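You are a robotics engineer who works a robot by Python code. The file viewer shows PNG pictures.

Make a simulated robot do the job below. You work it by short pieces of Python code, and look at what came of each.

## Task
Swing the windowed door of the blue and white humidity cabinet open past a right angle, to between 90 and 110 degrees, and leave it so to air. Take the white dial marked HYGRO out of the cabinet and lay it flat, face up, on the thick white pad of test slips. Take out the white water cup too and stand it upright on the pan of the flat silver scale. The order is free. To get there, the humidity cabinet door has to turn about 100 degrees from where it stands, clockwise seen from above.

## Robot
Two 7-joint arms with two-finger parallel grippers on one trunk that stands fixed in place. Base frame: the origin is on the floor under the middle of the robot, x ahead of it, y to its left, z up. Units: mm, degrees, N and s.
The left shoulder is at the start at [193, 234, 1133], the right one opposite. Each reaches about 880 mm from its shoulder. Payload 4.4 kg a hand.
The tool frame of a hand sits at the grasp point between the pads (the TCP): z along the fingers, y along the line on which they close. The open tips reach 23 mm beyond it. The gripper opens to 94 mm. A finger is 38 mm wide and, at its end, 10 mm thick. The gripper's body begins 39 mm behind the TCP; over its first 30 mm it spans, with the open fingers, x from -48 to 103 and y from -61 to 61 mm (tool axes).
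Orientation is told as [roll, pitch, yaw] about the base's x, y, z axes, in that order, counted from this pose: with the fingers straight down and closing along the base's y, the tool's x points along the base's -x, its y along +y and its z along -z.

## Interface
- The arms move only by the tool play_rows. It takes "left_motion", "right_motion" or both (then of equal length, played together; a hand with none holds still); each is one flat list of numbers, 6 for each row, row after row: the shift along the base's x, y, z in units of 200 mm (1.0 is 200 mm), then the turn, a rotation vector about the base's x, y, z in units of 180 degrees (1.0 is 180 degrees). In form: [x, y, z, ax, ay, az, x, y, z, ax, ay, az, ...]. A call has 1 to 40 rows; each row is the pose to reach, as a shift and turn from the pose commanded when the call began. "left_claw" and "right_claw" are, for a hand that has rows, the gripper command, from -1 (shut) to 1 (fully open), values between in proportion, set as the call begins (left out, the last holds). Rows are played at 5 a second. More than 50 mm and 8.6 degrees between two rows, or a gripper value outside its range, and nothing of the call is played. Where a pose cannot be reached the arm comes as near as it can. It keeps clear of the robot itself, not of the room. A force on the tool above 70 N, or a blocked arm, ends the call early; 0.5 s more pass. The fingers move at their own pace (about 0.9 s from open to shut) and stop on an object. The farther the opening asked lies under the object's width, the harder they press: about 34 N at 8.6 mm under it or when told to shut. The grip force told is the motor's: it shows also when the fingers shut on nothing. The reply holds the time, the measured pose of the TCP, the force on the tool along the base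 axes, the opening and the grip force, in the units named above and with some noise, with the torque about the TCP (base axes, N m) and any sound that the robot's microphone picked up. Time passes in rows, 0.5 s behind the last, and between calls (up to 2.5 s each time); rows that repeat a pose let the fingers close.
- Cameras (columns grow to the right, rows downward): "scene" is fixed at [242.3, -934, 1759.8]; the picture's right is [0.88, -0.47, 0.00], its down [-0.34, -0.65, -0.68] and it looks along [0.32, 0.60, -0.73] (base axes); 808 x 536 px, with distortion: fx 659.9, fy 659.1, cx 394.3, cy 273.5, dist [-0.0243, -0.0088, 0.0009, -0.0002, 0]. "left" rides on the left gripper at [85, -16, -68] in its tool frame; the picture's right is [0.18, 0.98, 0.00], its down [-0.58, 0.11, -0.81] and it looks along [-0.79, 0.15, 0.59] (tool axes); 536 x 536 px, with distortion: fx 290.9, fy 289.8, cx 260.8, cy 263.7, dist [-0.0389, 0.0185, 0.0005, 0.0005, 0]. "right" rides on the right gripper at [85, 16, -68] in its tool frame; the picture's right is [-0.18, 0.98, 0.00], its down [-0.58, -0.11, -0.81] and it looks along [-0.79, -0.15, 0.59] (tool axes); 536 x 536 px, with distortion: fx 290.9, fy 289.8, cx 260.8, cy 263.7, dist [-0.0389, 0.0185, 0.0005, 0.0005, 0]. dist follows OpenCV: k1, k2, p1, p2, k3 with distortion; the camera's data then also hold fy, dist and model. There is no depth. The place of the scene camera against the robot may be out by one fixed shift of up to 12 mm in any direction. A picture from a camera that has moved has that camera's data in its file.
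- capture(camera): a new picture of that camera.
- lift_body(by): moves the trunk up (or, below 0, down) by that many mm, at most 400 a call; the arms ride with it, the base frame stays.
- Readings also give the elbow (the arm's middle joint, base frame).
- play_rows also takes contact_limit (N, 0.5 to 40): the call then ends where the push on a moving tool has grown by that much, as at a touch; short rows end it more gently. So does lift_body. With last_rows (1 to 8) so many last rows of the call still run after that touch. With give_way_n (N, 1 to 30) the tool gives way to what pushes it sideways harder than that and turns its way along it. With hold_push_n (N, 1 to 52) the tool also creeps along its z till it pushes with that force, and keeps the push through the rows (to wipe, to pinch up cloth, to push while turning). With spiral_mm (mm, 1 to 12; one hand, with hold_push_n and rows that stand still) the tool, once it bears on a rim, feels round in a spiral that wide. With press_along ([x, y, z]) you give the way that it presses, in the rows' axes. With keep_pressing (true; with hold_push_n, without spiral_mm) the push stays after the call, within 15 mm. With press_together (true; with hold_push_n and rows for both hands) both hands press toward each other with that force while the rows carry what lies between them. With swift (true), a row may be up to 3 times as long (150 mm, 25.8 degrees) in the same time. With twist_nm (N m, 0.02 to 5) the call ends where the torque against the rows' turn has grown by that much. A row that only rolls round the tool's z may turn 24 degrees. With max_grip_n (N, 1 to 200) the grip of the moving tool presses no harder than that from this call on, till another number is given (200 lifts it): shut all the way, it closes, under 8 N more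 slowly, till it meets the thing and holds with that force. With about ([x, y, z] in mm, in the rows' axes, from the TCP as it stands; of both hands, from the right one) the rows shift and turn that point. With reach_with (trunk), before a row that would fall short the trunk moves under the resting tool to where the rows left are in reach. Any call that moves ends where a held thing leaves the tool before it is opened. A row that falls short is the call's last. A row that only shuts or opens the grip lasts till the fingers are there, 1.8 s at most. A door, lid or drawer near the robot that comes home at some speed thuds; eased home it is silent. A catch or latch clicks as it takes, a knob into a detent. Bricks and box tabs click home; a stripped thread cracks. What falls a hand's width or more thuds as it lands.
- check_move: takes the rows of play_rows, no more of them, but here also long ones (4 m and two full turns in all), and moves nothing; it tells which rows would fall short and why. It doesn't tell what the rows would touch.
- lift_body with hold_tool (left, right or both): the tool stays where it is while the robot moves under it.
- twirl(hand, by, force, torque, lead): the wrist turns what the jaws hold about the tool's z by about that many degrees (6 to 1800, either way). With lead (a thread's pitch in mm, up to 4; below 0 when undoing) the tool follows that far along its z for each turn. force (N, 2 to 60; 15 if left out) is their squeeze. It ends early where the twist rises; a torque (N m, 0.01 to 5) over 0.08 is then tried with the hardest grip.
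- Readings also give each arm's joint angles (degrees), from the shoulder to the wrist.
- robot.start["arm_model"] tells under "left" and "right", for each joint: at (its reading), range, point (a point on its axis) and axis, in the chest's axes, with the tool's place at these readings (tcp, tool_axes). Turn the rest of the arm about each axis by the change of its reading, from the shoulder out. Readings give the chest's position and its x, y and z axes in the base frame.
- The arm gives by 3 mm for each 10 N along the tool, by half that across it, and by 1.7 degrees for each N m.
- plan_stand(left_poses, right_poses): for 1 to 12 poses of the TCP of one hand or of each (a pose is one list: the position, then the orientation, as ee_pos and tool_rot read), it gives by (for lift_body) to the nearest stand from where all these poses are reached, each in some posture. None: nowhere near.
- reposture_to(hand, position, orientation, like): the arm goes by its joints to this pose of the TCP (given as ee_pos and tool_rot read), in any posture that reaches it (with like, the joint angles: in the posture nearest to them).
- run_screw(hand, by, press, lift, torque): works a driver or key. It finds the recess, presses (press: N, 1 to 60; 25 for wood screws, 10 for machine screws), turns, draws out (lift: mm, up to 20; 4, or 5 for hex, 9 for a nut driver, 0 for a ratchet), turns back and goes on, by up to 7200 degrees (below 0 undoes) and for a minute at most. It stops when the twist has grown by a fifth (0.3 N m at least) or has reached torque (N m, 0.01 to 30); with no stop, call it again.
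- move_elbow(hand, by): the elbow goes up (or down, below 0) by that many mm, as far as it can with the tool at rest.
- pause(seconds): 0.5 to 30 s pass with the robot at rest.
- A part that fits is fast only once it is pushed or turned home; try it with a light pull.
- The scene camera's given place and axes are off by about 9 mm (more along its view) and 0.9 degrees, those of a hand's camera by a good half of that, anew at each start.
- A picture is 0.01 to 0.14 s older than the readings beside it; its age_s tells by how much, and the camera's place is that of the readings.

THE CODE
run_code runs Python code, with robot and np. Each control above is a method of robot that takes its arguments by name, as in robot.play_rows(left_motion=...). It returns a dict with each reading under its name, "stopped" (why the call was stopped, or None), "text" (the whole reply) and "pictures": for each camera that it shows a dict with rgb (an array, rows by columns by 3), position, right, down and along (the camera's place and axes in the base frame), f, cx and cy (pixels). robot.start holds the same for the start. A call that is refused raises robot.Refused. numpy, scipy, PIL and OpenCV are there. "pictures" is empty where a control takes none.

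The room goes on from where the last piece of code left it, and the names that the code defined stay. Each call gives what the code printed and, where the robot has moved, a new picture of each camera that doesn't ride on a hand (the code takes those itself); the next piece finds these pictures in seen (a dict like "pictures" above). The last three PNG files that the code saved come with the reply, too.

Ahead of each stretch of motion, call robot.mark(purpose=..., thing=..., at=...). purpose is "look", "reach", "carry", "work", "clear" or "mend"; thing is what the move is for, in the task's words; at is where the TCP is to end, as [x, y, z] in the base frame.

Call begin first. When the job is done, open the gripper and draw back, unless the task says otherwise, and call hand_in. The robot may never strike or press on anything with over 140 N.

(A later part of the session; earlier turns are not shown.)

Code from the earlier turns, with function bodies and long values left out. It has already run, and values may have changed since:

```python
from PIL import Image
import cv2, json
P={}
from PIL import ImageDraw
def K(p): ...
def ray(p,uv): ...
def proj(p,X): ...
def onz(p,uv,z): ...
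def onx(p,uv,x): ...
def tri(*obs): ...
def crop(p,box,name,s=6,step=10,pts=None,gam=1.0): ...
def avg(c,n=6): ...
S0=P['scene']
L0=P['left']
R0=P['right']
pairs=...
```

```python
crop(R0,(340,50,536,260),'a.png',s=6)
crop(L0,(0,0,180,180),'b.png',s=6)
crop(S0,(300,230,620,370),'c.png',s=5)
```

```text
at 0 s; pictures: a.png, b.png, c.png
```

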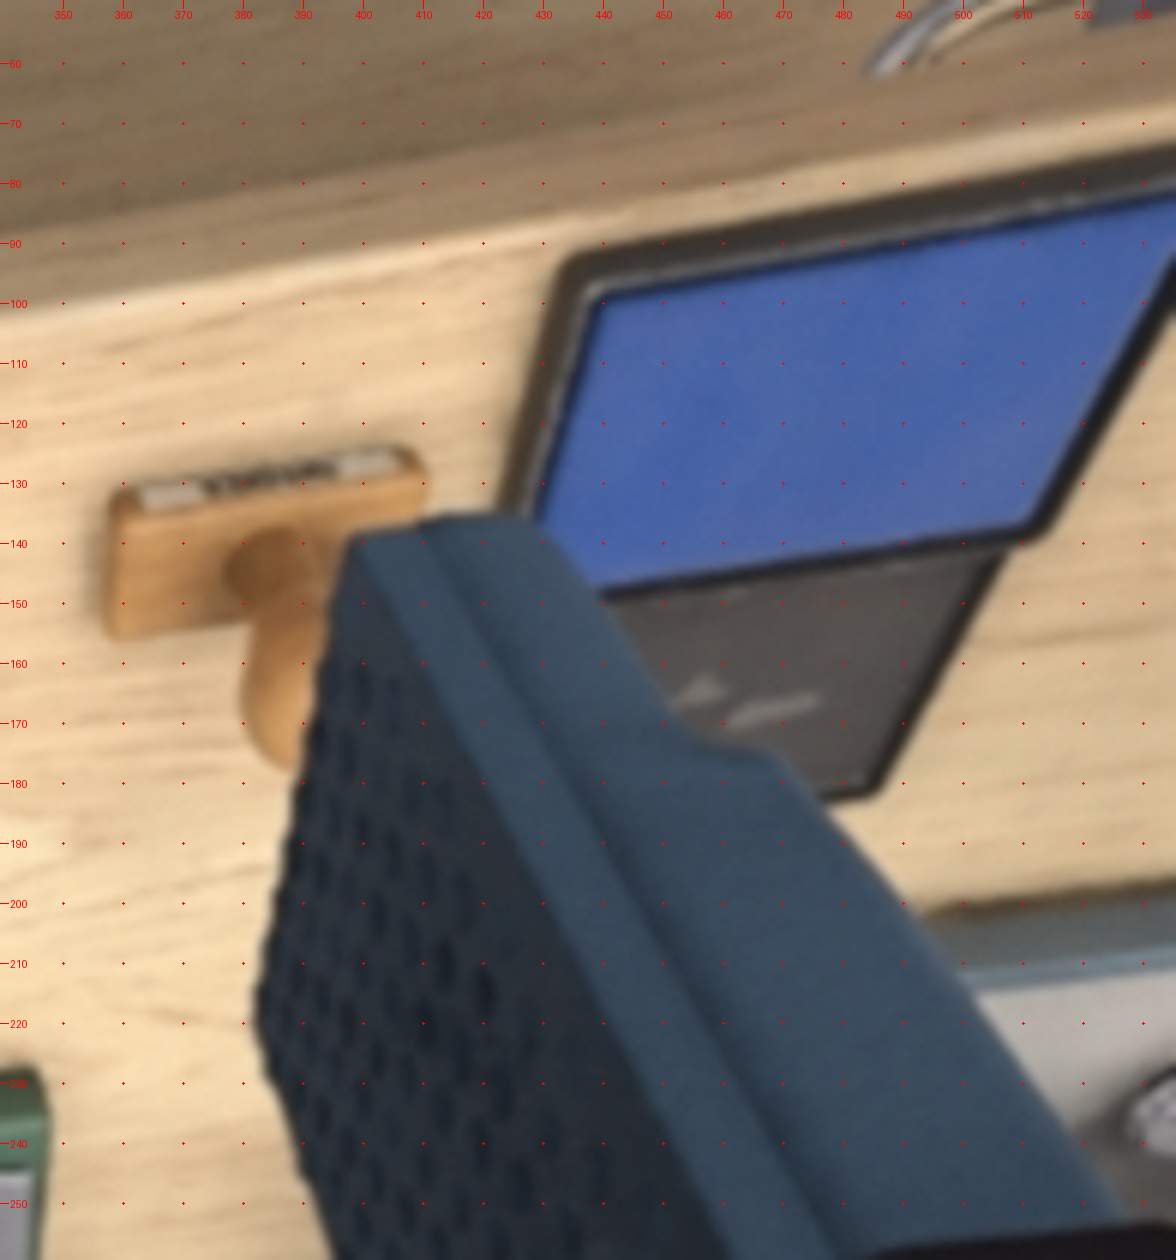

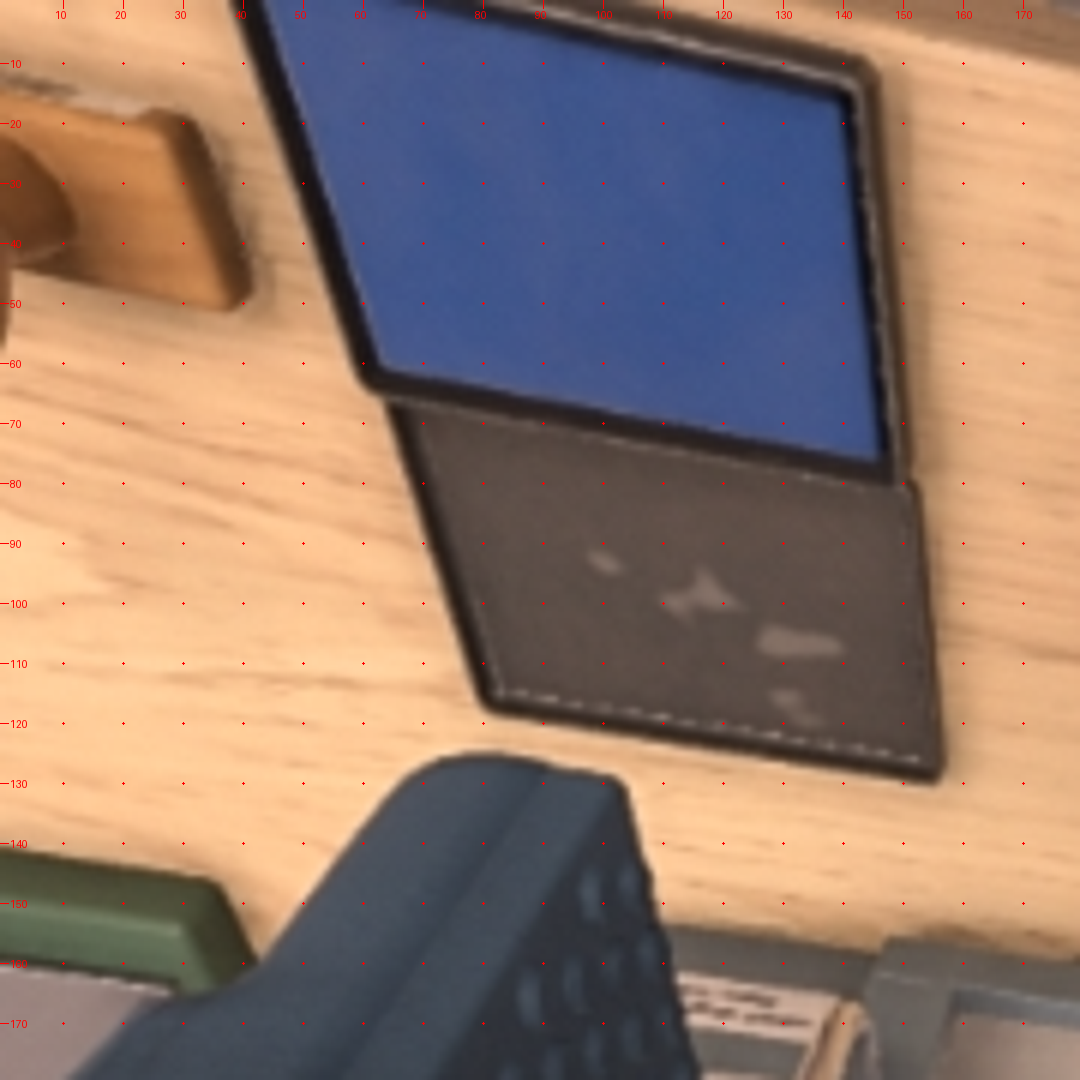

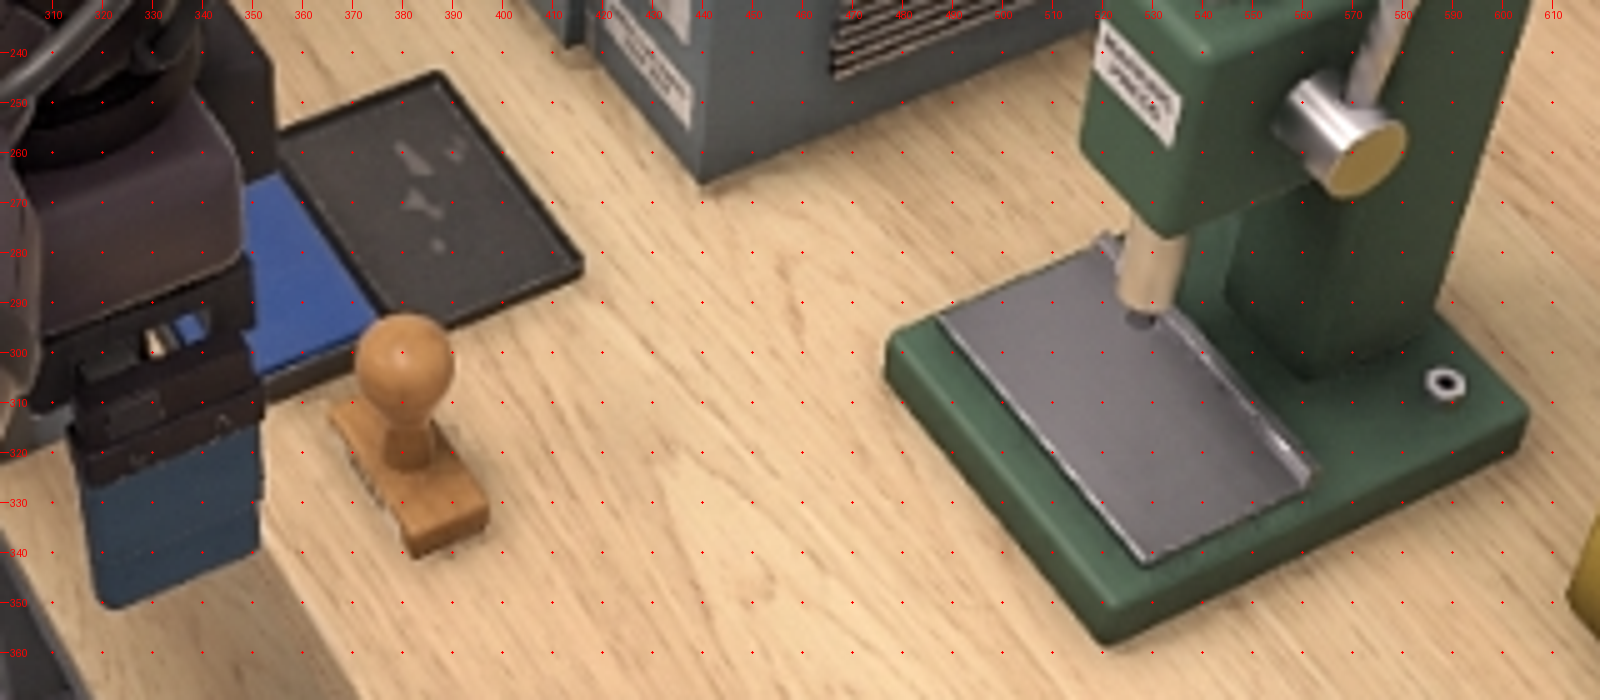

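```python
from scipy.optimize import least_squares
from scipy.spatial.transform import Rotation as Rot
IM={'S0':(S0,'scene'),'L0':(L0,'left'),'R0':(R0,'right')}
OBS={
'dTL':{'S0':(361.3,82.3),'L0':(266.8,284.5)},
'dTR':{'S0':(415.5,139),'L0':(105,267.8)},
'dBL':{'S0':(366,181),'L0':(265.3,173.7)},
'dBR':{'S0':(413,239.3),'L0':(147,155.5)},
'bTL':{'S0':(367.3,80.5),'L0':(264.5,288.7)},
'hT':{'S0':(410.5,168),'L0':(127,227.5)},
'hB':{'S0':(409.5,209),'L0':(145,182)},
'lid1':{'S0':(387,243.8),'L0':(156.5,129.7),'R0':(486,182.3)},
'lid2':{'S0':(416.3,281.7),'L0':(80,118)},
'spot1':{'S0':(387,278.6),'L0':(100,93)},
'spot2':{'S0':(383.5,270),'L0':(117,98.5),'R0':(456.5,164.7)},
'spot3':{'S0':(382.5,261.7),'L0':(132,106.5),'R0':(467.5,168)},
'blue1':{'S0':(354.7,264.2),'L0':(145.5,76.5),'R0':(510.5,135.5)},
'pad1':{'S0':(394,376.5),'R0':(298.5,131)},
'pad2':{'S0':(463.3,378.5),'R0':(268,194.5)},
'pad3':{'S0':(465.5,421.5),'R0':(219.3,181.2)},
'pad4':{'S0':(392.6,419.5),'R0':(240,110)},
'disp1':{'S0':(491.3,467.5),'R0':(162,187.3)},
'disp2':{'S0':(505.5,460),'R0':(168.7,201)},
'plate1':{'S0':(487,292.5),'R0':(344.7,245.5)},
'plate2':{'S0':(528.8,341.5),'R0':(277.8,253)},
'bolt':{'S0':(588.6,306),'R0':(291.5,289.5)},
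}
KNOWN=[('S0',(336.3,346),(393.6,-534,1162),2.0),('S0',(250.5,92.5),(454.5,-126,1241.8),2.0)]
def corr(p,c):
    A=np.stack([p['right'],p['down'],p['along']],1)
    u,_,vt=np.linalg.svd(A);A=u@vt
    q=dict(p); q['position']=p['position']+A@c[:3]
    B=A@Rot.from_rotvec(np.radians(c[3:6])).as_matrix()
    q['right'],q['down'],q['along']=B.T
    return q
CAL={}
def cons(X):
    r=[]
    for a,b in [('dTL','dBL'),('dTR','dBR'),('hT','hB')]: r+=list((X[a]-X[b])[:2]/0.7)
    for a,b in [('dTL','dTR'),('dBL','dBR'),('dTL','bTL'),('lid1','lid2'),('spot1','spot2'),('spot2','spot3'),('pad1','pad2'),('pad2','pad3'),('pad3','pad4'),('disp1','disp2'),('plate1','plate2')]: r.append((X[a]-X[b])[2]/0.5)
    r.append((X['pad1'][2]-X['spot1'][2]-5)/2)
    return r
def BA(verbose=True):
    global CAL,X,C
    names=list(OBS); cams=['scene','left','right']; ims=list(IM)
    x0=np.concatenate([np.zeros(18+6*len(ims))]+[tri(*[(IM[i][0],uv) for i,uv in OBS[n].items()])[0] for n in names])
    o=18+6*len(ims)
    def un(x):
        cal={c:x[6*i:6*i+6] for i,c in enumerate(cams)}
        C={k:corr(IM[k][0],cal[IM[k][1]]+(x[18+6*j:24+6*j] if IM[k][1]!='scene' else 0)) for j,k in enumerate(ims)}
        return cal,C,{n:x[o+3*i:o+3+3*i] for i,n in enumerate(names)}
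    def f(x):
        cal,C,X=un(x); r=[]
        for k in ims:
            ns=[n for n in names if k in OBS[n]]
            if ns: r+=list(((proj(C[k],[X[n] for n in ns])-np.array([OBS[n][k] for n in ns]))/0.5).ravel())
        for i,uv,Xk,s in KNOWN: r+=list((proj(C[i],Xk)[0]-uv)/s)
        r+=list(cal['scene']/[7,7,10,.55,.55,.55])
        for c in cams[1:]: r+=list(cal[c]/[2.7,2.7,3.5,.3,.3,.3])
        r+=list(x[18:o]/np.tile([.4,.4,.4,.07,.07,.07],len(ims)))
        return np.array(r+cons(X))
    s=least_squares(f,x0,loss='soft_l1',f_scale=2,x_scale='jac')
    CAL,C,X=un(s.x)
    cov=np.linalg.pinv(s.jac.T@s.jac); sd=np.sqrt(np.diag(cov))
    for i,c in enumerate(cams): print(c,CAL[c].round(2),sd[6*i:6*i+6].round(2))
    if verbose:
      for j,n in enumerate(names): print(n,X[n].round(1),sd[o+3*j:o+3+3*j].round(1),{i:round(float(np.linalg.norm(proj(C[i],X[n])[0]-uv)),1) for i,uv in OBS[n].items()})
    for i,uv,Xk,s in KNOWN: print(proj(C[i],Xk)[0]-uv)
np.set_printoptions(suppress=True,linewidth=150)
BA()
```

```text
scene [ 9.33 12.77 -6.88 -0.22 -0.05  0.6 ] [3.91 3.99 5.95 0.25 0.22 0.21]
left [-1.48  1.27  5.66 -0.43  0.14  0.01] [2.58 2.08 3.   0.27 0.25 0.18]
right [-0.34  1.13  5.78 -0.3  -0.02  0.  ] [2.14 2.21 2.68 0.25 0.24 0.2 ]
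dTL [ 673.8  -19.9 1139.2] [3.6 3.4 2.7] {'S0': 0.1, 'L0': 0.2}
dTR [ 673.8 -210.7 1139.1] [3.3 2.5 2.7] {'S0': 0.3, 'L0': 0.4}
dBL [673.6 -20.  919.5] [3.6 3.5 4.1] {'S0': 0.6, 'L0': 0.2}
dBR [ 673.4 -211.3  919.6] [3.4 2.6 4.1] {'S0': 0.4, 'L0': 0.8}
bTL [ 685.1  -20.5 1139.2] [3.7 3.4 2.7] {'S0': 0.2, 'L0': 0.1}
hT [ 671.1 -201.2 1076.7] [3.3 2.6 3. ] {'S0': 0.2, 'L0': 0.3}
hB [ 671.1 -200.6  985.9] [3.3 2.6 3.5] {'S0': 0.2, 'L0': 0.4}
lid1 [ 628.6 -195.3  915.9] [3.2 2.7 3.8] {'S0': 0.4, 'L0': 0.6, 'R0': 0.7}
lid2 [ 628.8 -301.6  916.2] [3.2 2.4 3.8] {'S0': 0.4, 'L0': 0.3}
spot1 [ 590.1 -266.8  911.3] [3.  2.4 3.7] {'S0': 0.2, 'L0': 0.1}
spot2 [ 593.7 -245.3  911.1] [3.  2.4 3.7] {'S0': 0.4, 'L0': 0.1, 'R0': 0.2}
spot3 [ 602.1 -227.4  911. ] [3.  2.5 3.7] {'S0': 0.4, 'L0': 0.5, 'R0': 0.6}
blue1 [ 554.5 -200.7  917.9] [2.9 2.6 3.9] {'S0': 5.9, 'L0': 0.3, 'R0': 1.5}
pad1 [ 503.9 -453.3  916.7] [2.6 2.1 3.7] {'S0': 0.3, 'R0': 0.2}
pad2 [ 594.2 -505.9  916.6] [3.  2.3 3.7] {'S0': 0.2, 'R0': 0.2}
pad3 [ 557.8 -569.3  916.5] [2.9 2.5 3.7] {'S0': 0.2, 'R0': 0.2}
pad4 [ 466.8 -516.6  916.5] [2.5 2.2 3.7] {'S0': 0.4, 'R0': 0.3}
disp1 [ 547.1 -649.1  925. ] [2.9 2.8 3.8] {'S0': 0.3, 'R0': 0.4}
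disp2 [ 570.9 -649.6  925.1] [3.  2.9 3.8] {'S0': 0.4, 'R0': 0.6}
plate1 [ 709.  -394.2  937.9] [3.7 2.4 3.9] {'S0': 0.2, 'R0': 0.2}
plate2 [ 709.6 -508.2  937.9] [3.7 2.5 3.9] {'S0': 0.1, 'R0': 0.2}
bolt [ 836.2 -497.   938.5] [4.7 2.8 4.3] {'S0': 0.1, 'R0': 0.1}
[3.156028   0.21220851]
[2.91203489 0.7889966 ]
at 0 s; pictures: none, as the robot has not moved
```

```python
del OBS['blue1']['S0']
BA()
S=C['S0'];L=C['L0'];R=C['R0']
print('dial',tri((S,(404.5,179)),(L,(225.7,204.3))))
print('cap',tri((S,(289.5,117.5)),(L,(346.5,176.5))))
print('hbar top',tri((S,(396,175)),(L,(124.5,208))))
print('hbar bot',tri((S,(396,210)),(L,(140,169))))
print('table corner',tri((S,(221.5,124.5)),(L,(533.5,95))))
print('stamp',tri((S,(380.5,302)),(R,(392,166))))
print('cab corner',onz(S,(440,266.5),910))
for uv in [(447,163.7),(551.5,127.5),(524,104.5),(462,53.3),(421.5,137.5)]: print(uv,onz(S,uv,X['dTL'][2]))
crop(S0,(170,0,300,110),'a.png',s=8,gam=.7)
crop(S0,(230,130,380,360),'b.png',s=5,gam=.7)
La=avg('left');crop(La,(130,160,260,265),'c.png',s=9,gam=.7)
```

```text
scene [ 8.07 13.27 -6.59 -0.21  0.03  0.57] [3.87 3.99 5.91 0.25 0.22 0.21]
left [-1.14  1.    6.35 -0.43  0.19  0.  ] [2.54 2.06 3.04 0.27 0.25 0.18]
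right [-0.17  2.28  5.1  -0.15 -0.02  0.03] [2.14 2.3  2.66 0.24 0.23 0.2 ]
dTL [ 674.5  -19.1 1138.3] [3.6 3.4 2.7] {'S0': 0.1, 'L0': 0.2}
dTR [ 674.5 -210.1 1138.3] [3.3 2.5 2.7] {'S0': 0.2, 'L0': 0.4}
dBL [674.4 -19.2 918.3] [3.6 3.4 4.1] {'S0': 0.6, 'L0': 0.2}
dBR [ 674.2 -210.7  918.5] [3.4 2.6 4.1] {'S0': 0.3, 'L0': 0.8}
bTL [ 685.8  -19.7 1138.3] [3.7 3.4 2.8] {'S0': 0.1, 'L0': 0.1}
hT [ 671.8 -200.6 1075.8] [3.3 2.6 3. ] {'S0': 0.1, 'L0': 0.3}
hB [ 671.8 -199.9  984.8] [3.3 2.6 3.5] {'S0': 0.2, 'L0': 0.4}
lid1 [ 629.1 -194.3  915.2] [3.2 2.7 3.8] {'S0': 0.2, 'L0': 0.4, 'R0': 0.3}
lid2 [ 629.4 -301.1  915.4] [3.2 2.4 3.8] {'S0': 0.3, 'L0': 0.2}
spot1 [ 590.6 -266.3  910.5] [3.  2.4 3.7] {'S0': 0.1, 'L0': 0.1}
spot2 [ 594.1 -244.4  910.5] [3.  2.4 3.8] {'S0': 0.6, 'L0': 0.3, 'R0': 0.5}
spot3 [ 602.5 -226.5  910.3] [3.  2.5 3.8] {'S0': 0.2, 'L0': 0.4, 'R0': 0.2}
blue1 [ 553.6 -199.4  920.2] [2.8 2.5 3.7] {'L0': 0.3, 'R0': 0.2}
pad1 [ 504.2 -452.9  915.8] [2.6 2.1 3.7] {'S0': 0.2, 'R0': 0.1}
pad2 [ 594.7 -505.7  915.8] [3.  2.3 3.7] {'S0': 0.2, 'R0': 0.2}
pad3 [ 558.1 -569.2  915.7] [2.9 2.5 3.7] {'S0': 0.2, 'R0': 0.2}
pad4 [ 467.  -516.5  915.6] [2.5 2.2 3.7] {'S0': 0.4, 'R0': 0.3}
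disp1 [ 547.1 -649.2  924.6] [2.9 2.8 3.9] {'S0': 0.3, 'R0': 0.4}
disp2 [ 570.9 -649.7  924.8] [3.  2.8 3.9] {'S0': 0.4, 'R0': 0.6}
plate1 [ 709.8 -393.7  937.1] [3.6 2.4 3.9] {'S0': 0.1, 'R0': 0.2}
plate2 [ 710.2 -508.   937.1] [3.7 2.5 3.9] {'S0': 0.1, 'R0': 0.2}
bolt [ 837.  -496.7  937.6] [4.6 2.8 4.3] {'S0': 0.1, 'R0': 0.1}
[ 3.27551283 -0.03059036]
[2.83143338 0.48092187]
dial (array([729.5, -79. , 944.8]), [1.6, 1.6])
cap (array([ 556.3,   47.6, 1063.5]), [1.4, 1.4])
hbar top (array([ 644.2, -200.4, 1070.3]), [1.1, 1.1])
hbar bot (array([ 643.8, -200.4,  993.9]), [1.0, 1.0])
table corner (array([483.7, 319. , 909.9]), [1.3, 1.3])
stamp (array([ 533.8, -354. ,  970.6]), [0.5, 0.5])
cab corner [ 686.36104421 -284.95261249  910.        ]
(447, 163.7) [ 685.54198134 -287.17379507 1138.3313669 ]
(551.5, 127.5) [ 881.31806822 -287.46814844 1138.3313669 ]
(524, 104.5) [ 881.71356628 -212.56916348 1138.3313669 ]
(462, 53.3) [ 881.79707244  -19.36086922 1138.3313669 ]
(421.5, 137.5) [ 685.0952492 -211.0928185 1138.3313669]
at 0 s; pictures: a.png, b.png, c.png
```

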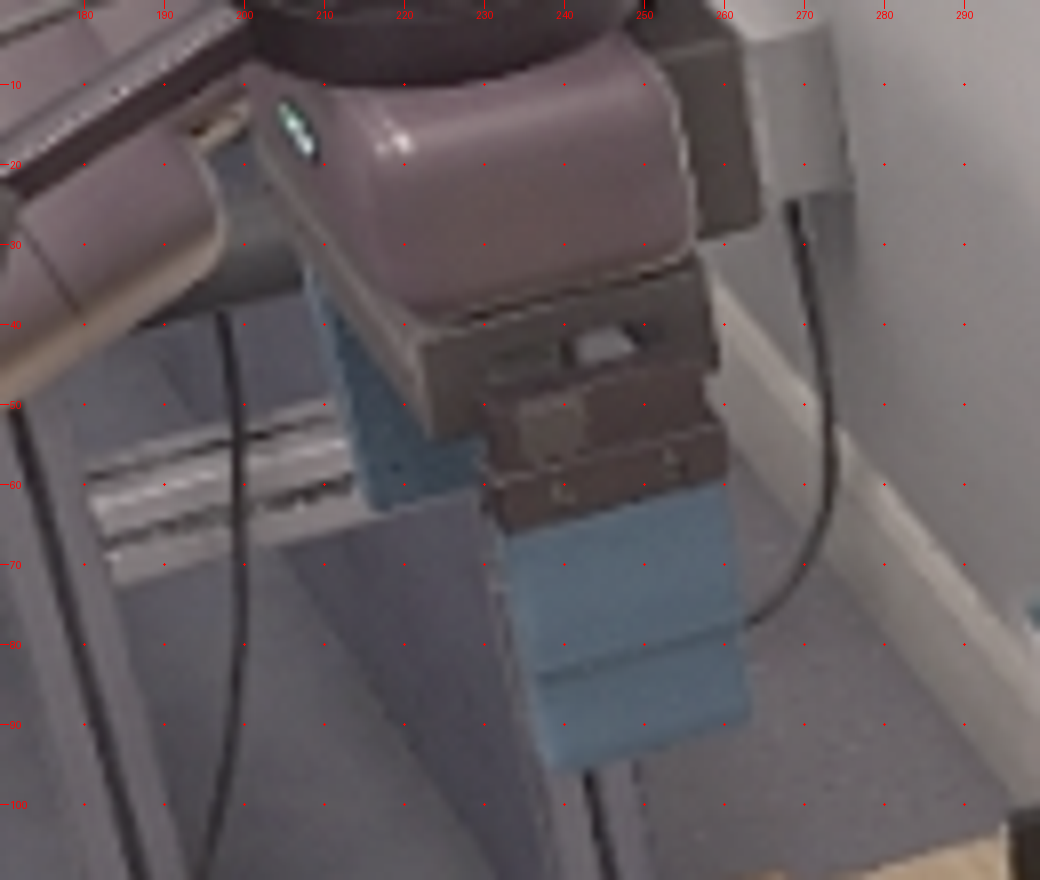

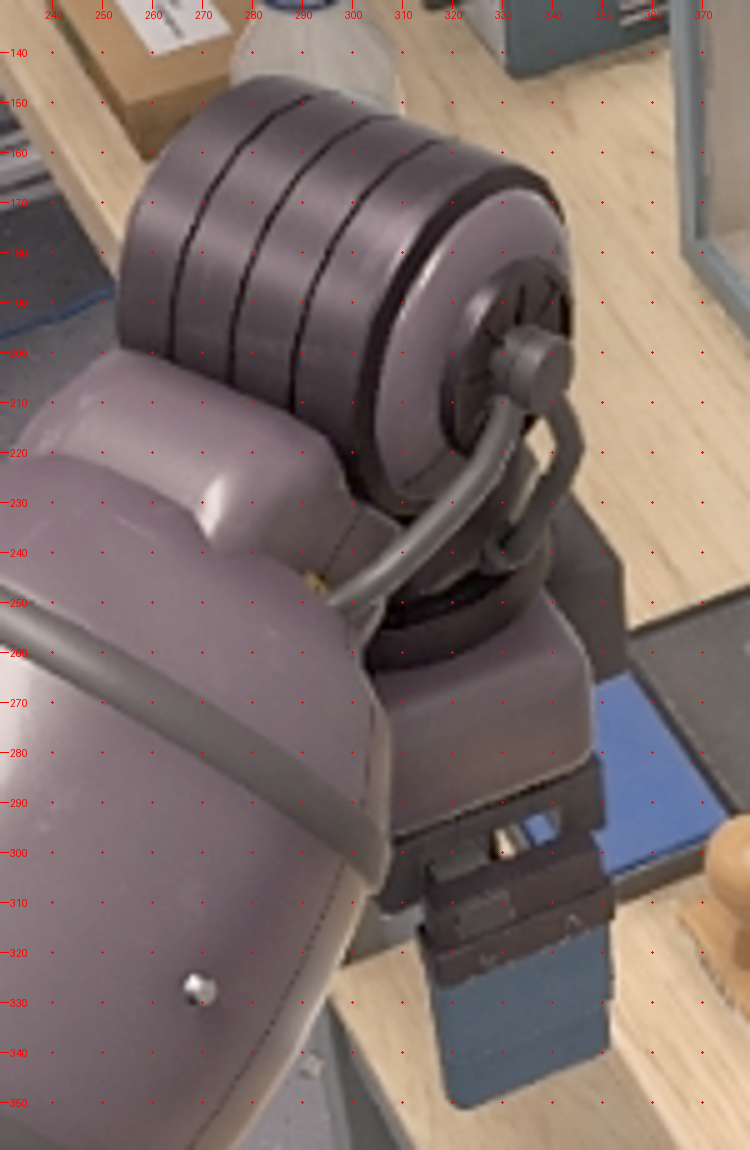

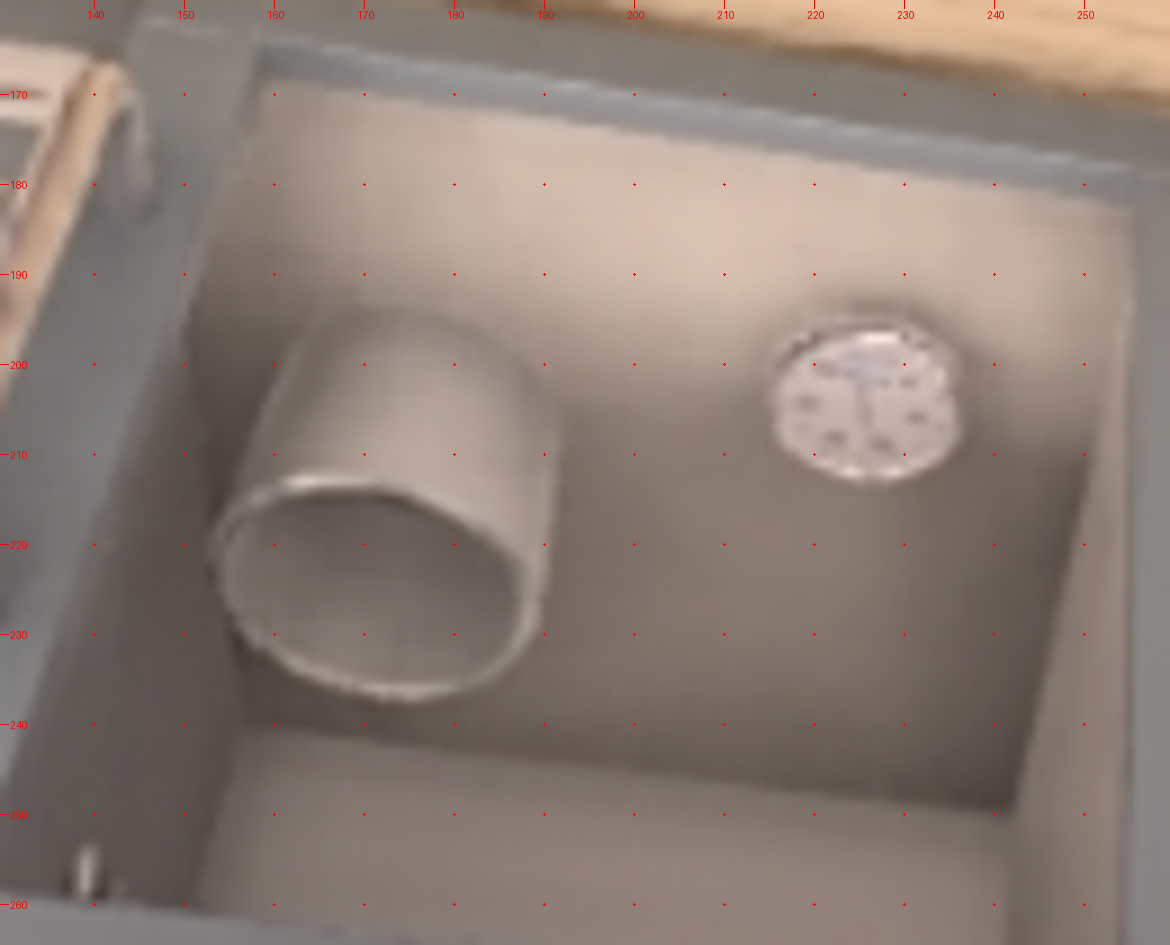

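```python
def ony(p,uv,y):
    o,d=ray(p,uv); return o+d*(y-o[1])/d[1]
for z in (925,930,935):
    print(z,'back corners',onz(L,(242,249.5),z).round(1),onz(L,(157,240),z).round(1),'cupfoot',onz(L,(173,193.5),z).round(1),'leftwall floor S',onz(S,(372,176),z).round(1),onz(S,(393,169.5),z).round(1),'L',onz(L,(251,208),z).round(1))
def circ(p,uvs,z):
    Q=np.array([onz(p,uv,z)[:2] for uv in uvs]);A=np.c_[2*Q,np.ones(len(Q))];s=np.linalg.lstsq(A,(Q**2).sum(1),rcond=None)[0]
    r=np.sqrt(s[2]+s[0]**2+s[1]**2);return s[:2].round(1),round(r,1),np.std(np.linalg.norm(Q-s[:2],axis=1)).round(2)
rim=[(153.3,221.5),(157,215.3),(163,213),(172,213.5),(181,217),(187,222),(189,227),(186,233),(175,236.7),(165,234.5),(157,229)]
for z in (980,990,1000): print(z,circ(L,rim,z))
print('dial',circ(L,[(215.3,204),(218,198),(226,196),(233,199),(236.3,206),(233,211),(226,213),(219,210.5)],942))
print('probe',[ony(L,(139,254),y).round(1) for y in (-195,-185)])
# bottle
print('bottle foot',circ(L,[(305,110),(310,95),(320,87.5),(331,84.5),(342,89)],912))
for uv in [(305,110),(312,150),(345,93),(365,138)]:
    o,d=ray(L,uv);n=np.array([-d[1],d[0]]);n/=np.linalg.norm(n);print('tangent',uv,onx(L,uv,556.3).round(1),n@(np.array([556.3,47.6])-o[:2]))
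for uv in [(275.5,143),(309.5,147)]:
    o,d=ray(S,uv);n=np.array([-d[1],d[0]]);n/=np.linalg.norm(n);print('tangentS',n@(np.array([556.3,47.6])-o[:2]))
T=np.array(robot.start['right_ee_pos'])
for nm,uv,y in [('tipL',(319,350),-57),('tipR',(351,339),-57),('stepR',(352,329),-61),('blue top',(351,314),-61),('blue topL',(317,327),-61),('railR bot',(350,295),-52),('railR top',(350,280),-52),('railLbot',(306,312),-52),('body top',(340,250),-40),('box',(354,263),-20),('box top',(354,243),-20)]:
    print(nm,(ony(S,uv,T[1]+y)-T).round(1))
T=np.array(robot.start['left_ee_pos'])
for nm,uv,y in [('tipL',(238,95.5),-57),('tipR',(263,89),-57),('step',(236.5,84),-61),('railLbot',(223,54),-52),('railRbot',(259,46),-52),('railLtop',(222,41),-52),('cam',(147,36),-16),('cam',(165,41),-30),('cam',(171,25),-30),('cam',(153,17),0)]:
    print(nm,(ony(S,uv,T[1]+y)-T).round(1))
for uv in [(491,338),(536,400),(260,452),(260,321)]: print('rail in L',[(onx(L,uv,T[0]-x)-T).round(1) for x in (22,26,30)])
for uv in [(397,179),(350,244),(450,312),(415,333)]: print('finger inner',(ony(L,uv,T[1]+47)-T).round(1))
for uv in [(103,130),(125,215),(23,264)]: print('finger inner',(ony(L,uv,T[1]-47)-T).round(1))
crop(S0,(0,0,300,300),'a.png',s=4,gam=.7,step=20)
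```

```text
925 back corners [878.1 -30.5 925. ] [ 879.3 -214.   925. ] cupfoot [ 741.4 -173.3  925. ] leftwall floor S [687.5 -20.  925. ] [733.8 -22.  925. ] L [750.8 -30.8 925. ]
930 back corners [871.9 -31.1 930. ] [ 873.  -212.3  930. ] cupfoot [ 736.9 -172.2  930. ] leftwall floor S [684.9 -25.6 930. ] [730.9 -27.5 930. ] L [746.1 -31.5 930. ]
935 back corners [865.6 -31.8 935. ] [ 866.7 -210.7  935. ] cupfoot [ 732.3 -171.1  935. ] leftwall floor S [682.2 -31.2 935. ] [727.9 -33.1 935. ] L [741.4 -32.1 935. ]
980 (array([ 764.8, -167.8]), np.float64(29.9), np.float64(0.4))
990 (array([ 753.6, -165.4]), np.float64(29.1), np.float64(0.39))
1000 (array([ 742.4, -163. ]), np.float64(28.2), np.float64(0.38))
dial (array([735.3, -78.4]), np.float64(19.5), np.float64(0.63))
probe [array([ 730.4, -195. , 1073.3]), array([ 698.3, -185. , 1096.3])]
bottle foot (array([552.1,  44.1]), np.float64(29.8), np.float64(0.29))
tangent (305, 110) [556.3  13.  923.5] 30.52898632439932
tangent (312, 150) [ 556.3   12.4 1020.3] 31.17994277259736
tangent (345, 93) [556.3  87.9 838.5] -29.362377055133777
tangent (365, 138) [556.3  92.1 968.5] -32.04846615319059
tangentS -31.734517613613473
tangentS 30.579076205412644
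tipL [-24.7 -57.  -12.1]
tipR [ 13.7 -57.  -16.7]
stepR [ 14.3 -61.    5.5]
blue top [ 14.6 -61.   31. ]
blue topL [-24.3 -61.   32.6]
railR bot [ 19.  -52.   50.1]
railR top [ 20.4 -52.   72.7]
railLbot [-30.7 -52.   51.1]
body top [ 17.3 -40.  107. ]
box [ 39.6 -20.   58.6]
box top [ 41.3 -20.   88. ]
tipL [-22.8 -57.  -18.9]
tipR [ 14.5 -57.  -19.7]
step [-22.6 -61.    1.5]
railLbot [-30.4 -52.   44.7]
railRbot [ 20.4 -52.   42.8]
railLtop [-28.2 -52.   62.9]
cam [-115.4  -16.    76.3]
cam [-96.7 -30.   70.8]
cam [-84.  -30.   89.7]
cam [-99.4   0.   91.6]
rail in L [array([-22. ,  58.9,  36.4]), array([-26. ,  54.1,  38.2]), array([-30. ,  49.2,  40.1])]
rail in L [array([-22. ,  63.1,  51.1]), array([-26. ,  57.9,  51.9]), array([-30. ,  52.8,  52.8])]
rail in L [array([-22. ,  -2. ,  61.5]), array([-26. ,  -2.8,  61.6]), array([-30. ,  -3.5,  61.8])]
rail in L [array([-22. ,  -2. ,  36.5]), array([-26. ,  -2.8,  38.4]), array([-30. ,  -3.5,  40.3])]
finger inner [-25.6  47.  -20.8]
finger inner [ 13.2  47.  -22.1]
finger inner [-24.4  47.   31.1]
finger inner [-9.7 47.  30.9]
finger inner [-32.7 -47.  -10.1]
finger inner [ -0.2 -47.  -10.2]
finger inner [-32.7 -47.   34.3]
at 0 s; pictures: a.png
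```

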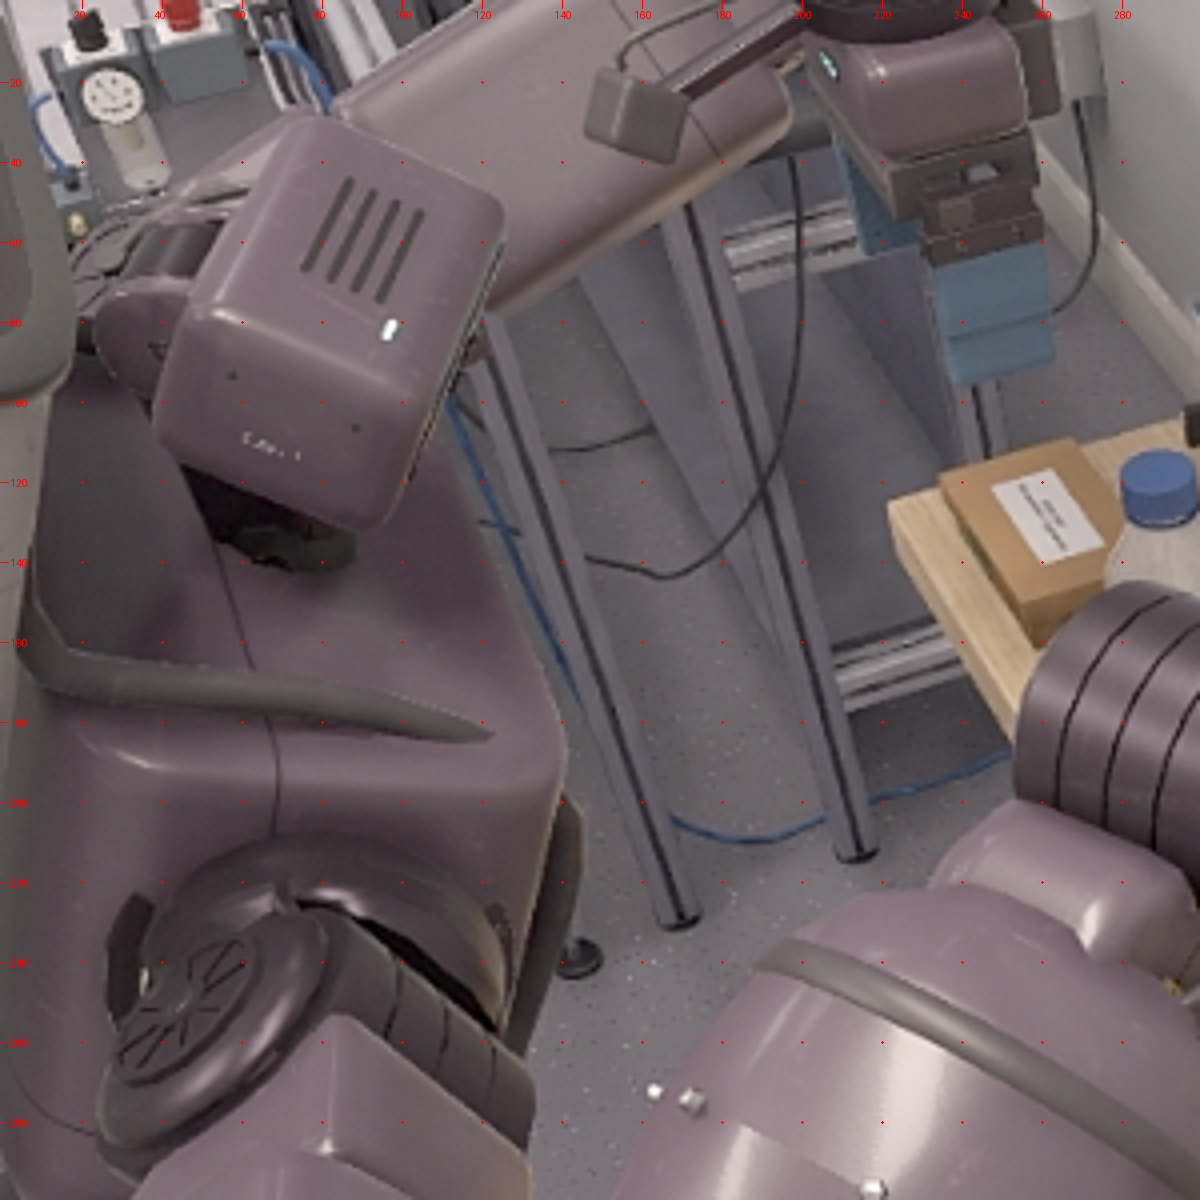

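```python
for i in range(3):
    r=robot.capture(camera='left'); print(r['text'][:400], r['pictures']['left']['position'])
Ra=avg('right')
crop(La,(0,110,536,350),'a.png',s=3,gam=.6,step=20)
crop(Ra,(0,110,536,350),'b.png',s=3,gam=.6,step=20)
```

```text
taken [ 367.5  -83.8 1331.6]
taken [ 367.5  -83.8 1331.6]
taken [ 367.5  -83.8 1331.6]
at 0 s; pictures: a.png, b.png
```

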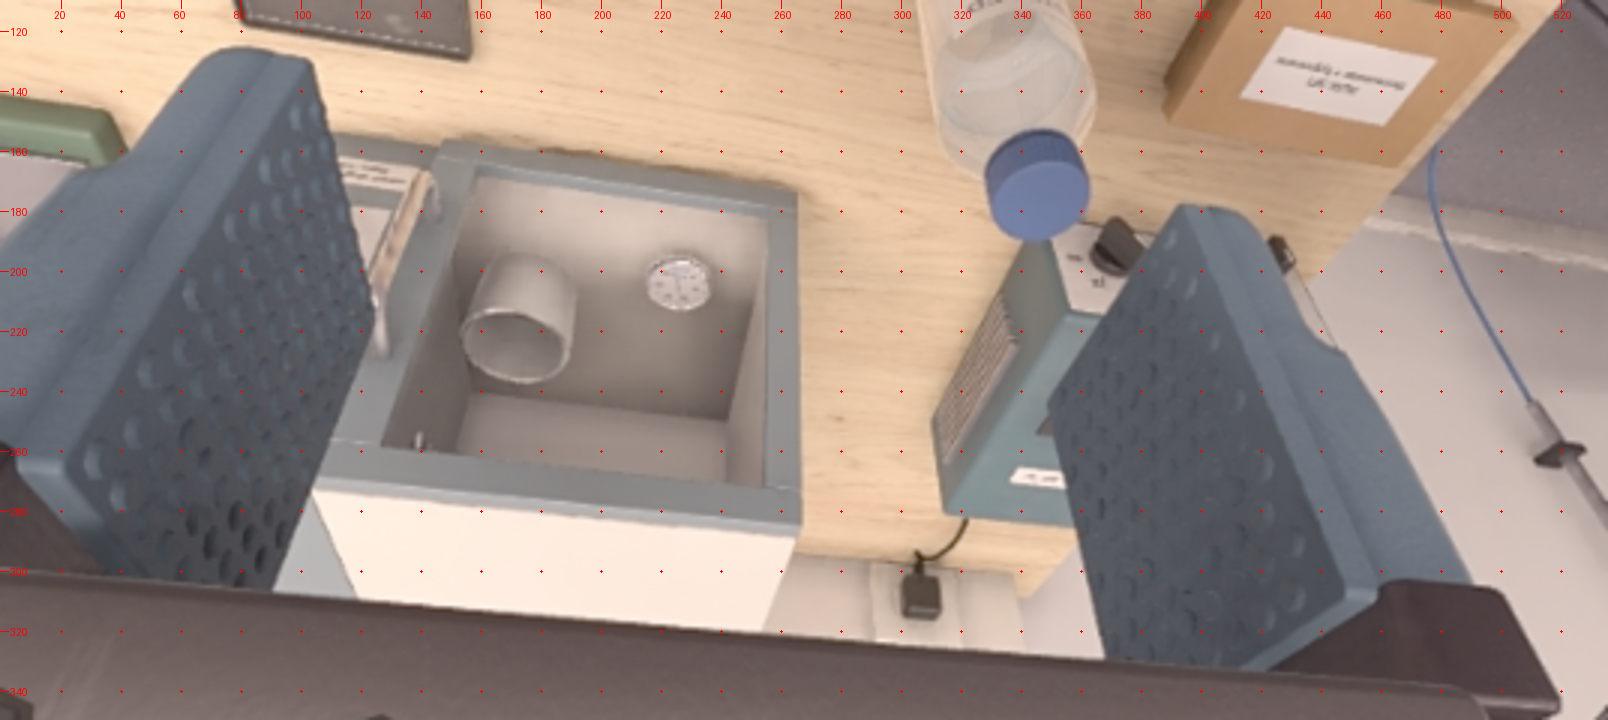

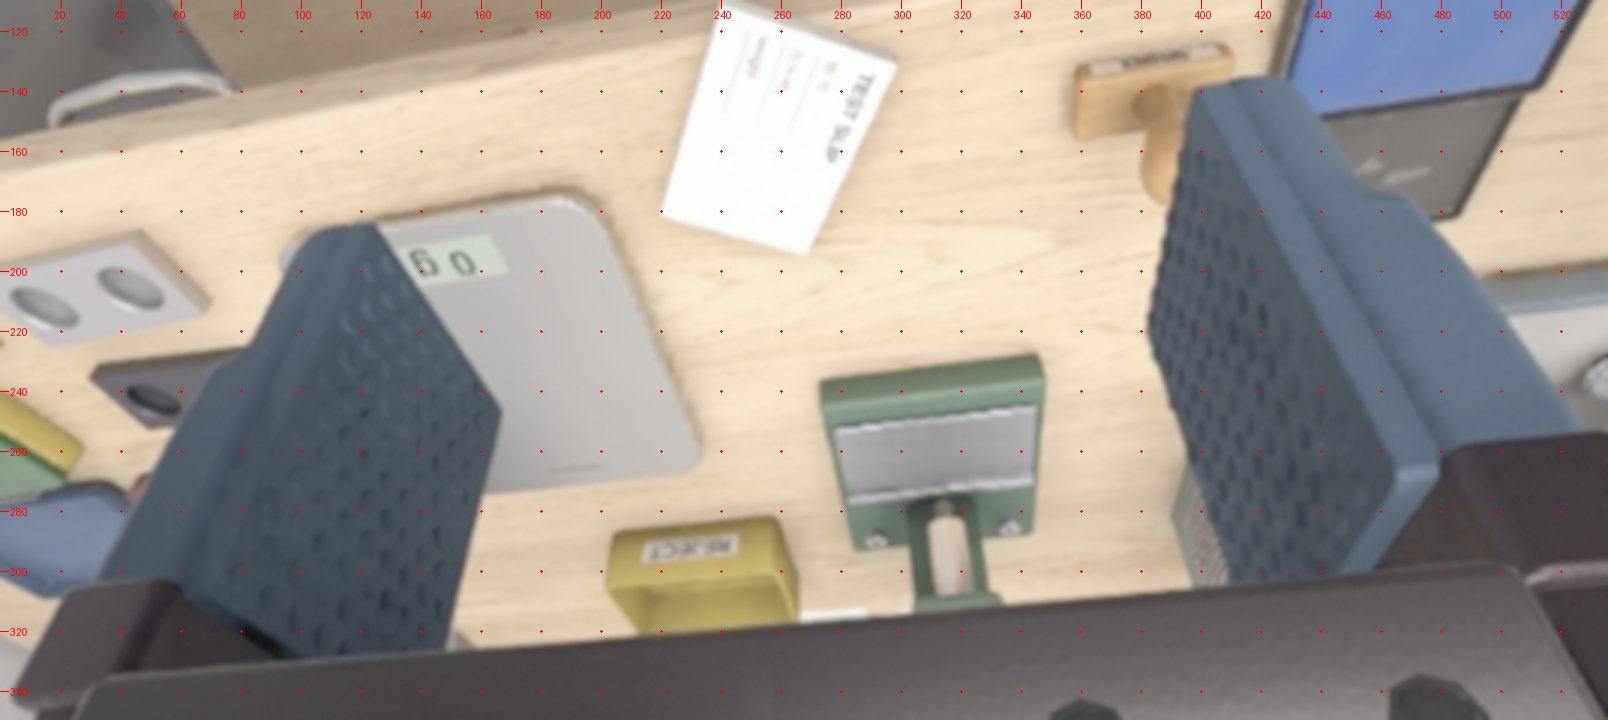

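```python
R0m=np.diag([-1.,1,-1])
def RM(rpy): return Rot.from_euler('xyz',rpy,degrees=True).as_matrix()@R0m
def RPY(M): return Rot.from_matrix(M@R0m.T).as_euler('xyz',degrees=True)
AM=robot.start['arm_model']
def fk(h,q,chest=None,full=False):
    m=AM[h]; cp,ca=chest if chest else (robot.start['chest position'],robot.start['chest axes'])
    Rr=np.eye(3);t=np.zeros(3);pts=[];axs=[]
    for i in range(7):
        a=np.array(m['axis'][i]);a/=np.linalg.norm(a);p=np.array(m['point'][i])
        pts.append(Rr@p+t);axs.append(Rr@a)
        Ri=Rot.from_rotvec(a*np.radians(q[i]-m['at'][i])).as_matrix()
        t=Rr@(p-Ri@p)+t;Rr=Rr@Ri
    A=np.array(ca).T
    pos=A@(Rr@np.array(m['tcp'])+t)+cp; M=A@Rr@np.array(m['tool_axes']).T
    if full: return pos,M,np.array(pts)@A.T+cp,np.array(axs)@A.T
    return pos,M
for h in ('left','right'):
    print(fk(h,robot.start[h+'_joint angles'],full=True))
FO={'left':[(103,129.5),(125,215),(22,264),(393.5,178),(349,244),(449,312)],'right':[(124.5,184),(167,246.5),(70,309),(398.5,139),(382,220),(465,267)]}
for h,p0 in (('left',L0),('right',R0)):
    T,M=fk(h,robot.start[h+'_joint angles'])
    def f(x):
        w,zt,zb,wb=x[6:]
        F=np.array([(w,-47,zt),(-w,-47,zt),(wb,-47,zb),(w,47,zt),(-w,47,zt),(wb,47,zb)])@M.T+T
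        return np.r_[(proj(corr(p0,x[:6]),F)-FO[h]).ravel(),(x[3:6]-CAL[h][3:])/.25,(w-18.5)/1,(zt-23)/.5,(wb-19)/.5]
    s=least_squares(f,np.r_[np.zeros(6),18.5,23,-25,19]);print(h,s.x.round(2),s.fun.round(1))
```

```text
(array([ 452.83709644,  -68.99795177, 1262.8320773 ]), array([[-0.9999994 ,  0.00003428, -0.00159273],
       [ 0.00011309,  0.99999998, -0.00026755],
       [ 0.00159269, -0.0003025 , -0.99999937]]), array([[ 162.224     ,  172.        , 1108.828     ],
       [ 192.0473941 ,  235.10246081, 1133.22079392],
       [ 298.30518194,  241.15296356, 1169.29020373],
       [ 542.30955495,  228.26105844, 1269.34620153],
       [ 532.92257631,  129.92986978, 1328.34936046],
       [ 453.13694328,  -68.97082555, 1424.81052997],
       [ 453.05449986,  -68.98003911, 1369.80409248]]), array([[-0.13108915, -0.95533901, -0.26483791],
       [-0.30288183, -0.21581402,  0.92824802],
       [-0.94546785, -0.05415203, -0.32111313],
       [ 0.30246711, -0.51164447, -0.80417701],
       [ 0.33961537,  0.84619953, -0.41060334],
       [ 0.92778785, -0.37305408, -0.00140334],
       [ 0.00159269,  0.00026754,  0.9999764 ]]))
(array([ 391.31071873, -477.80398593, 1185.10894865]), array([[-0.99999884,  0.0013957 , -0.00017156],
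       [ 0.0013827 ,  0.99999863, -0.00089652],
       [ 0.00017032, -0.0009402 , -0.99999935]]), array([[ 162.224     , -169.6       , 1108.828     ],
       [ 151.80246824, -241.99854524, 1119.57054771],
       [ 132.54512506, -351.6902531 , 1134.19237673],
       [ 113.32554815, -609.6872896 , 1186.89613993],
       [ 208.35444916, -586.04666155, 1247.20164295],
       [ 391.3269753 , -477.6587156 , 1347.13196481],
       [ 391.31040892, -477.70802344, 1292.12548936]]), array([[ 0.13108915, -0.95533901,  0.26483791],
       [-0.40930753,  0.19118476,  0.89211701],
       [-0.17138166, -0.97651823,  0.1305312 ],
       [-0.56011329,  0.20559044,  0.80247302],
       [ 0.77867243,  0.46132375,  0.42522292],
       [ 0.50937705, -0.86053642,  0.0007241 ],
       [-0.00017155, -0.0008965 , -0.99997728]]))
left [  2.61   0.53  17.33  -0.49   0.19  -0.38  18.18  23.   -27.03  18.51] [ 1.2 -0.5  0.7 -0.  -1.2  1.6  0.5  0.9 -0.2  0.5 -0.3 -2.5 -0.2  0.  -1.5 -0.3  0.  -1. ]
right [  0.11   1.19  11.03  -0.19  -0.02   0.17  18.2   23.   -27.    18.66] [-0.5  0.4  0.7  0.5  0.  -1.4 -0.7 -0.  -0.5 -0.4  0.7  0.8 -0.1 -0.   0.6 -0.3 -0.  -0.7]
at 0 s; pictures: none, as the robot has not moved
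```

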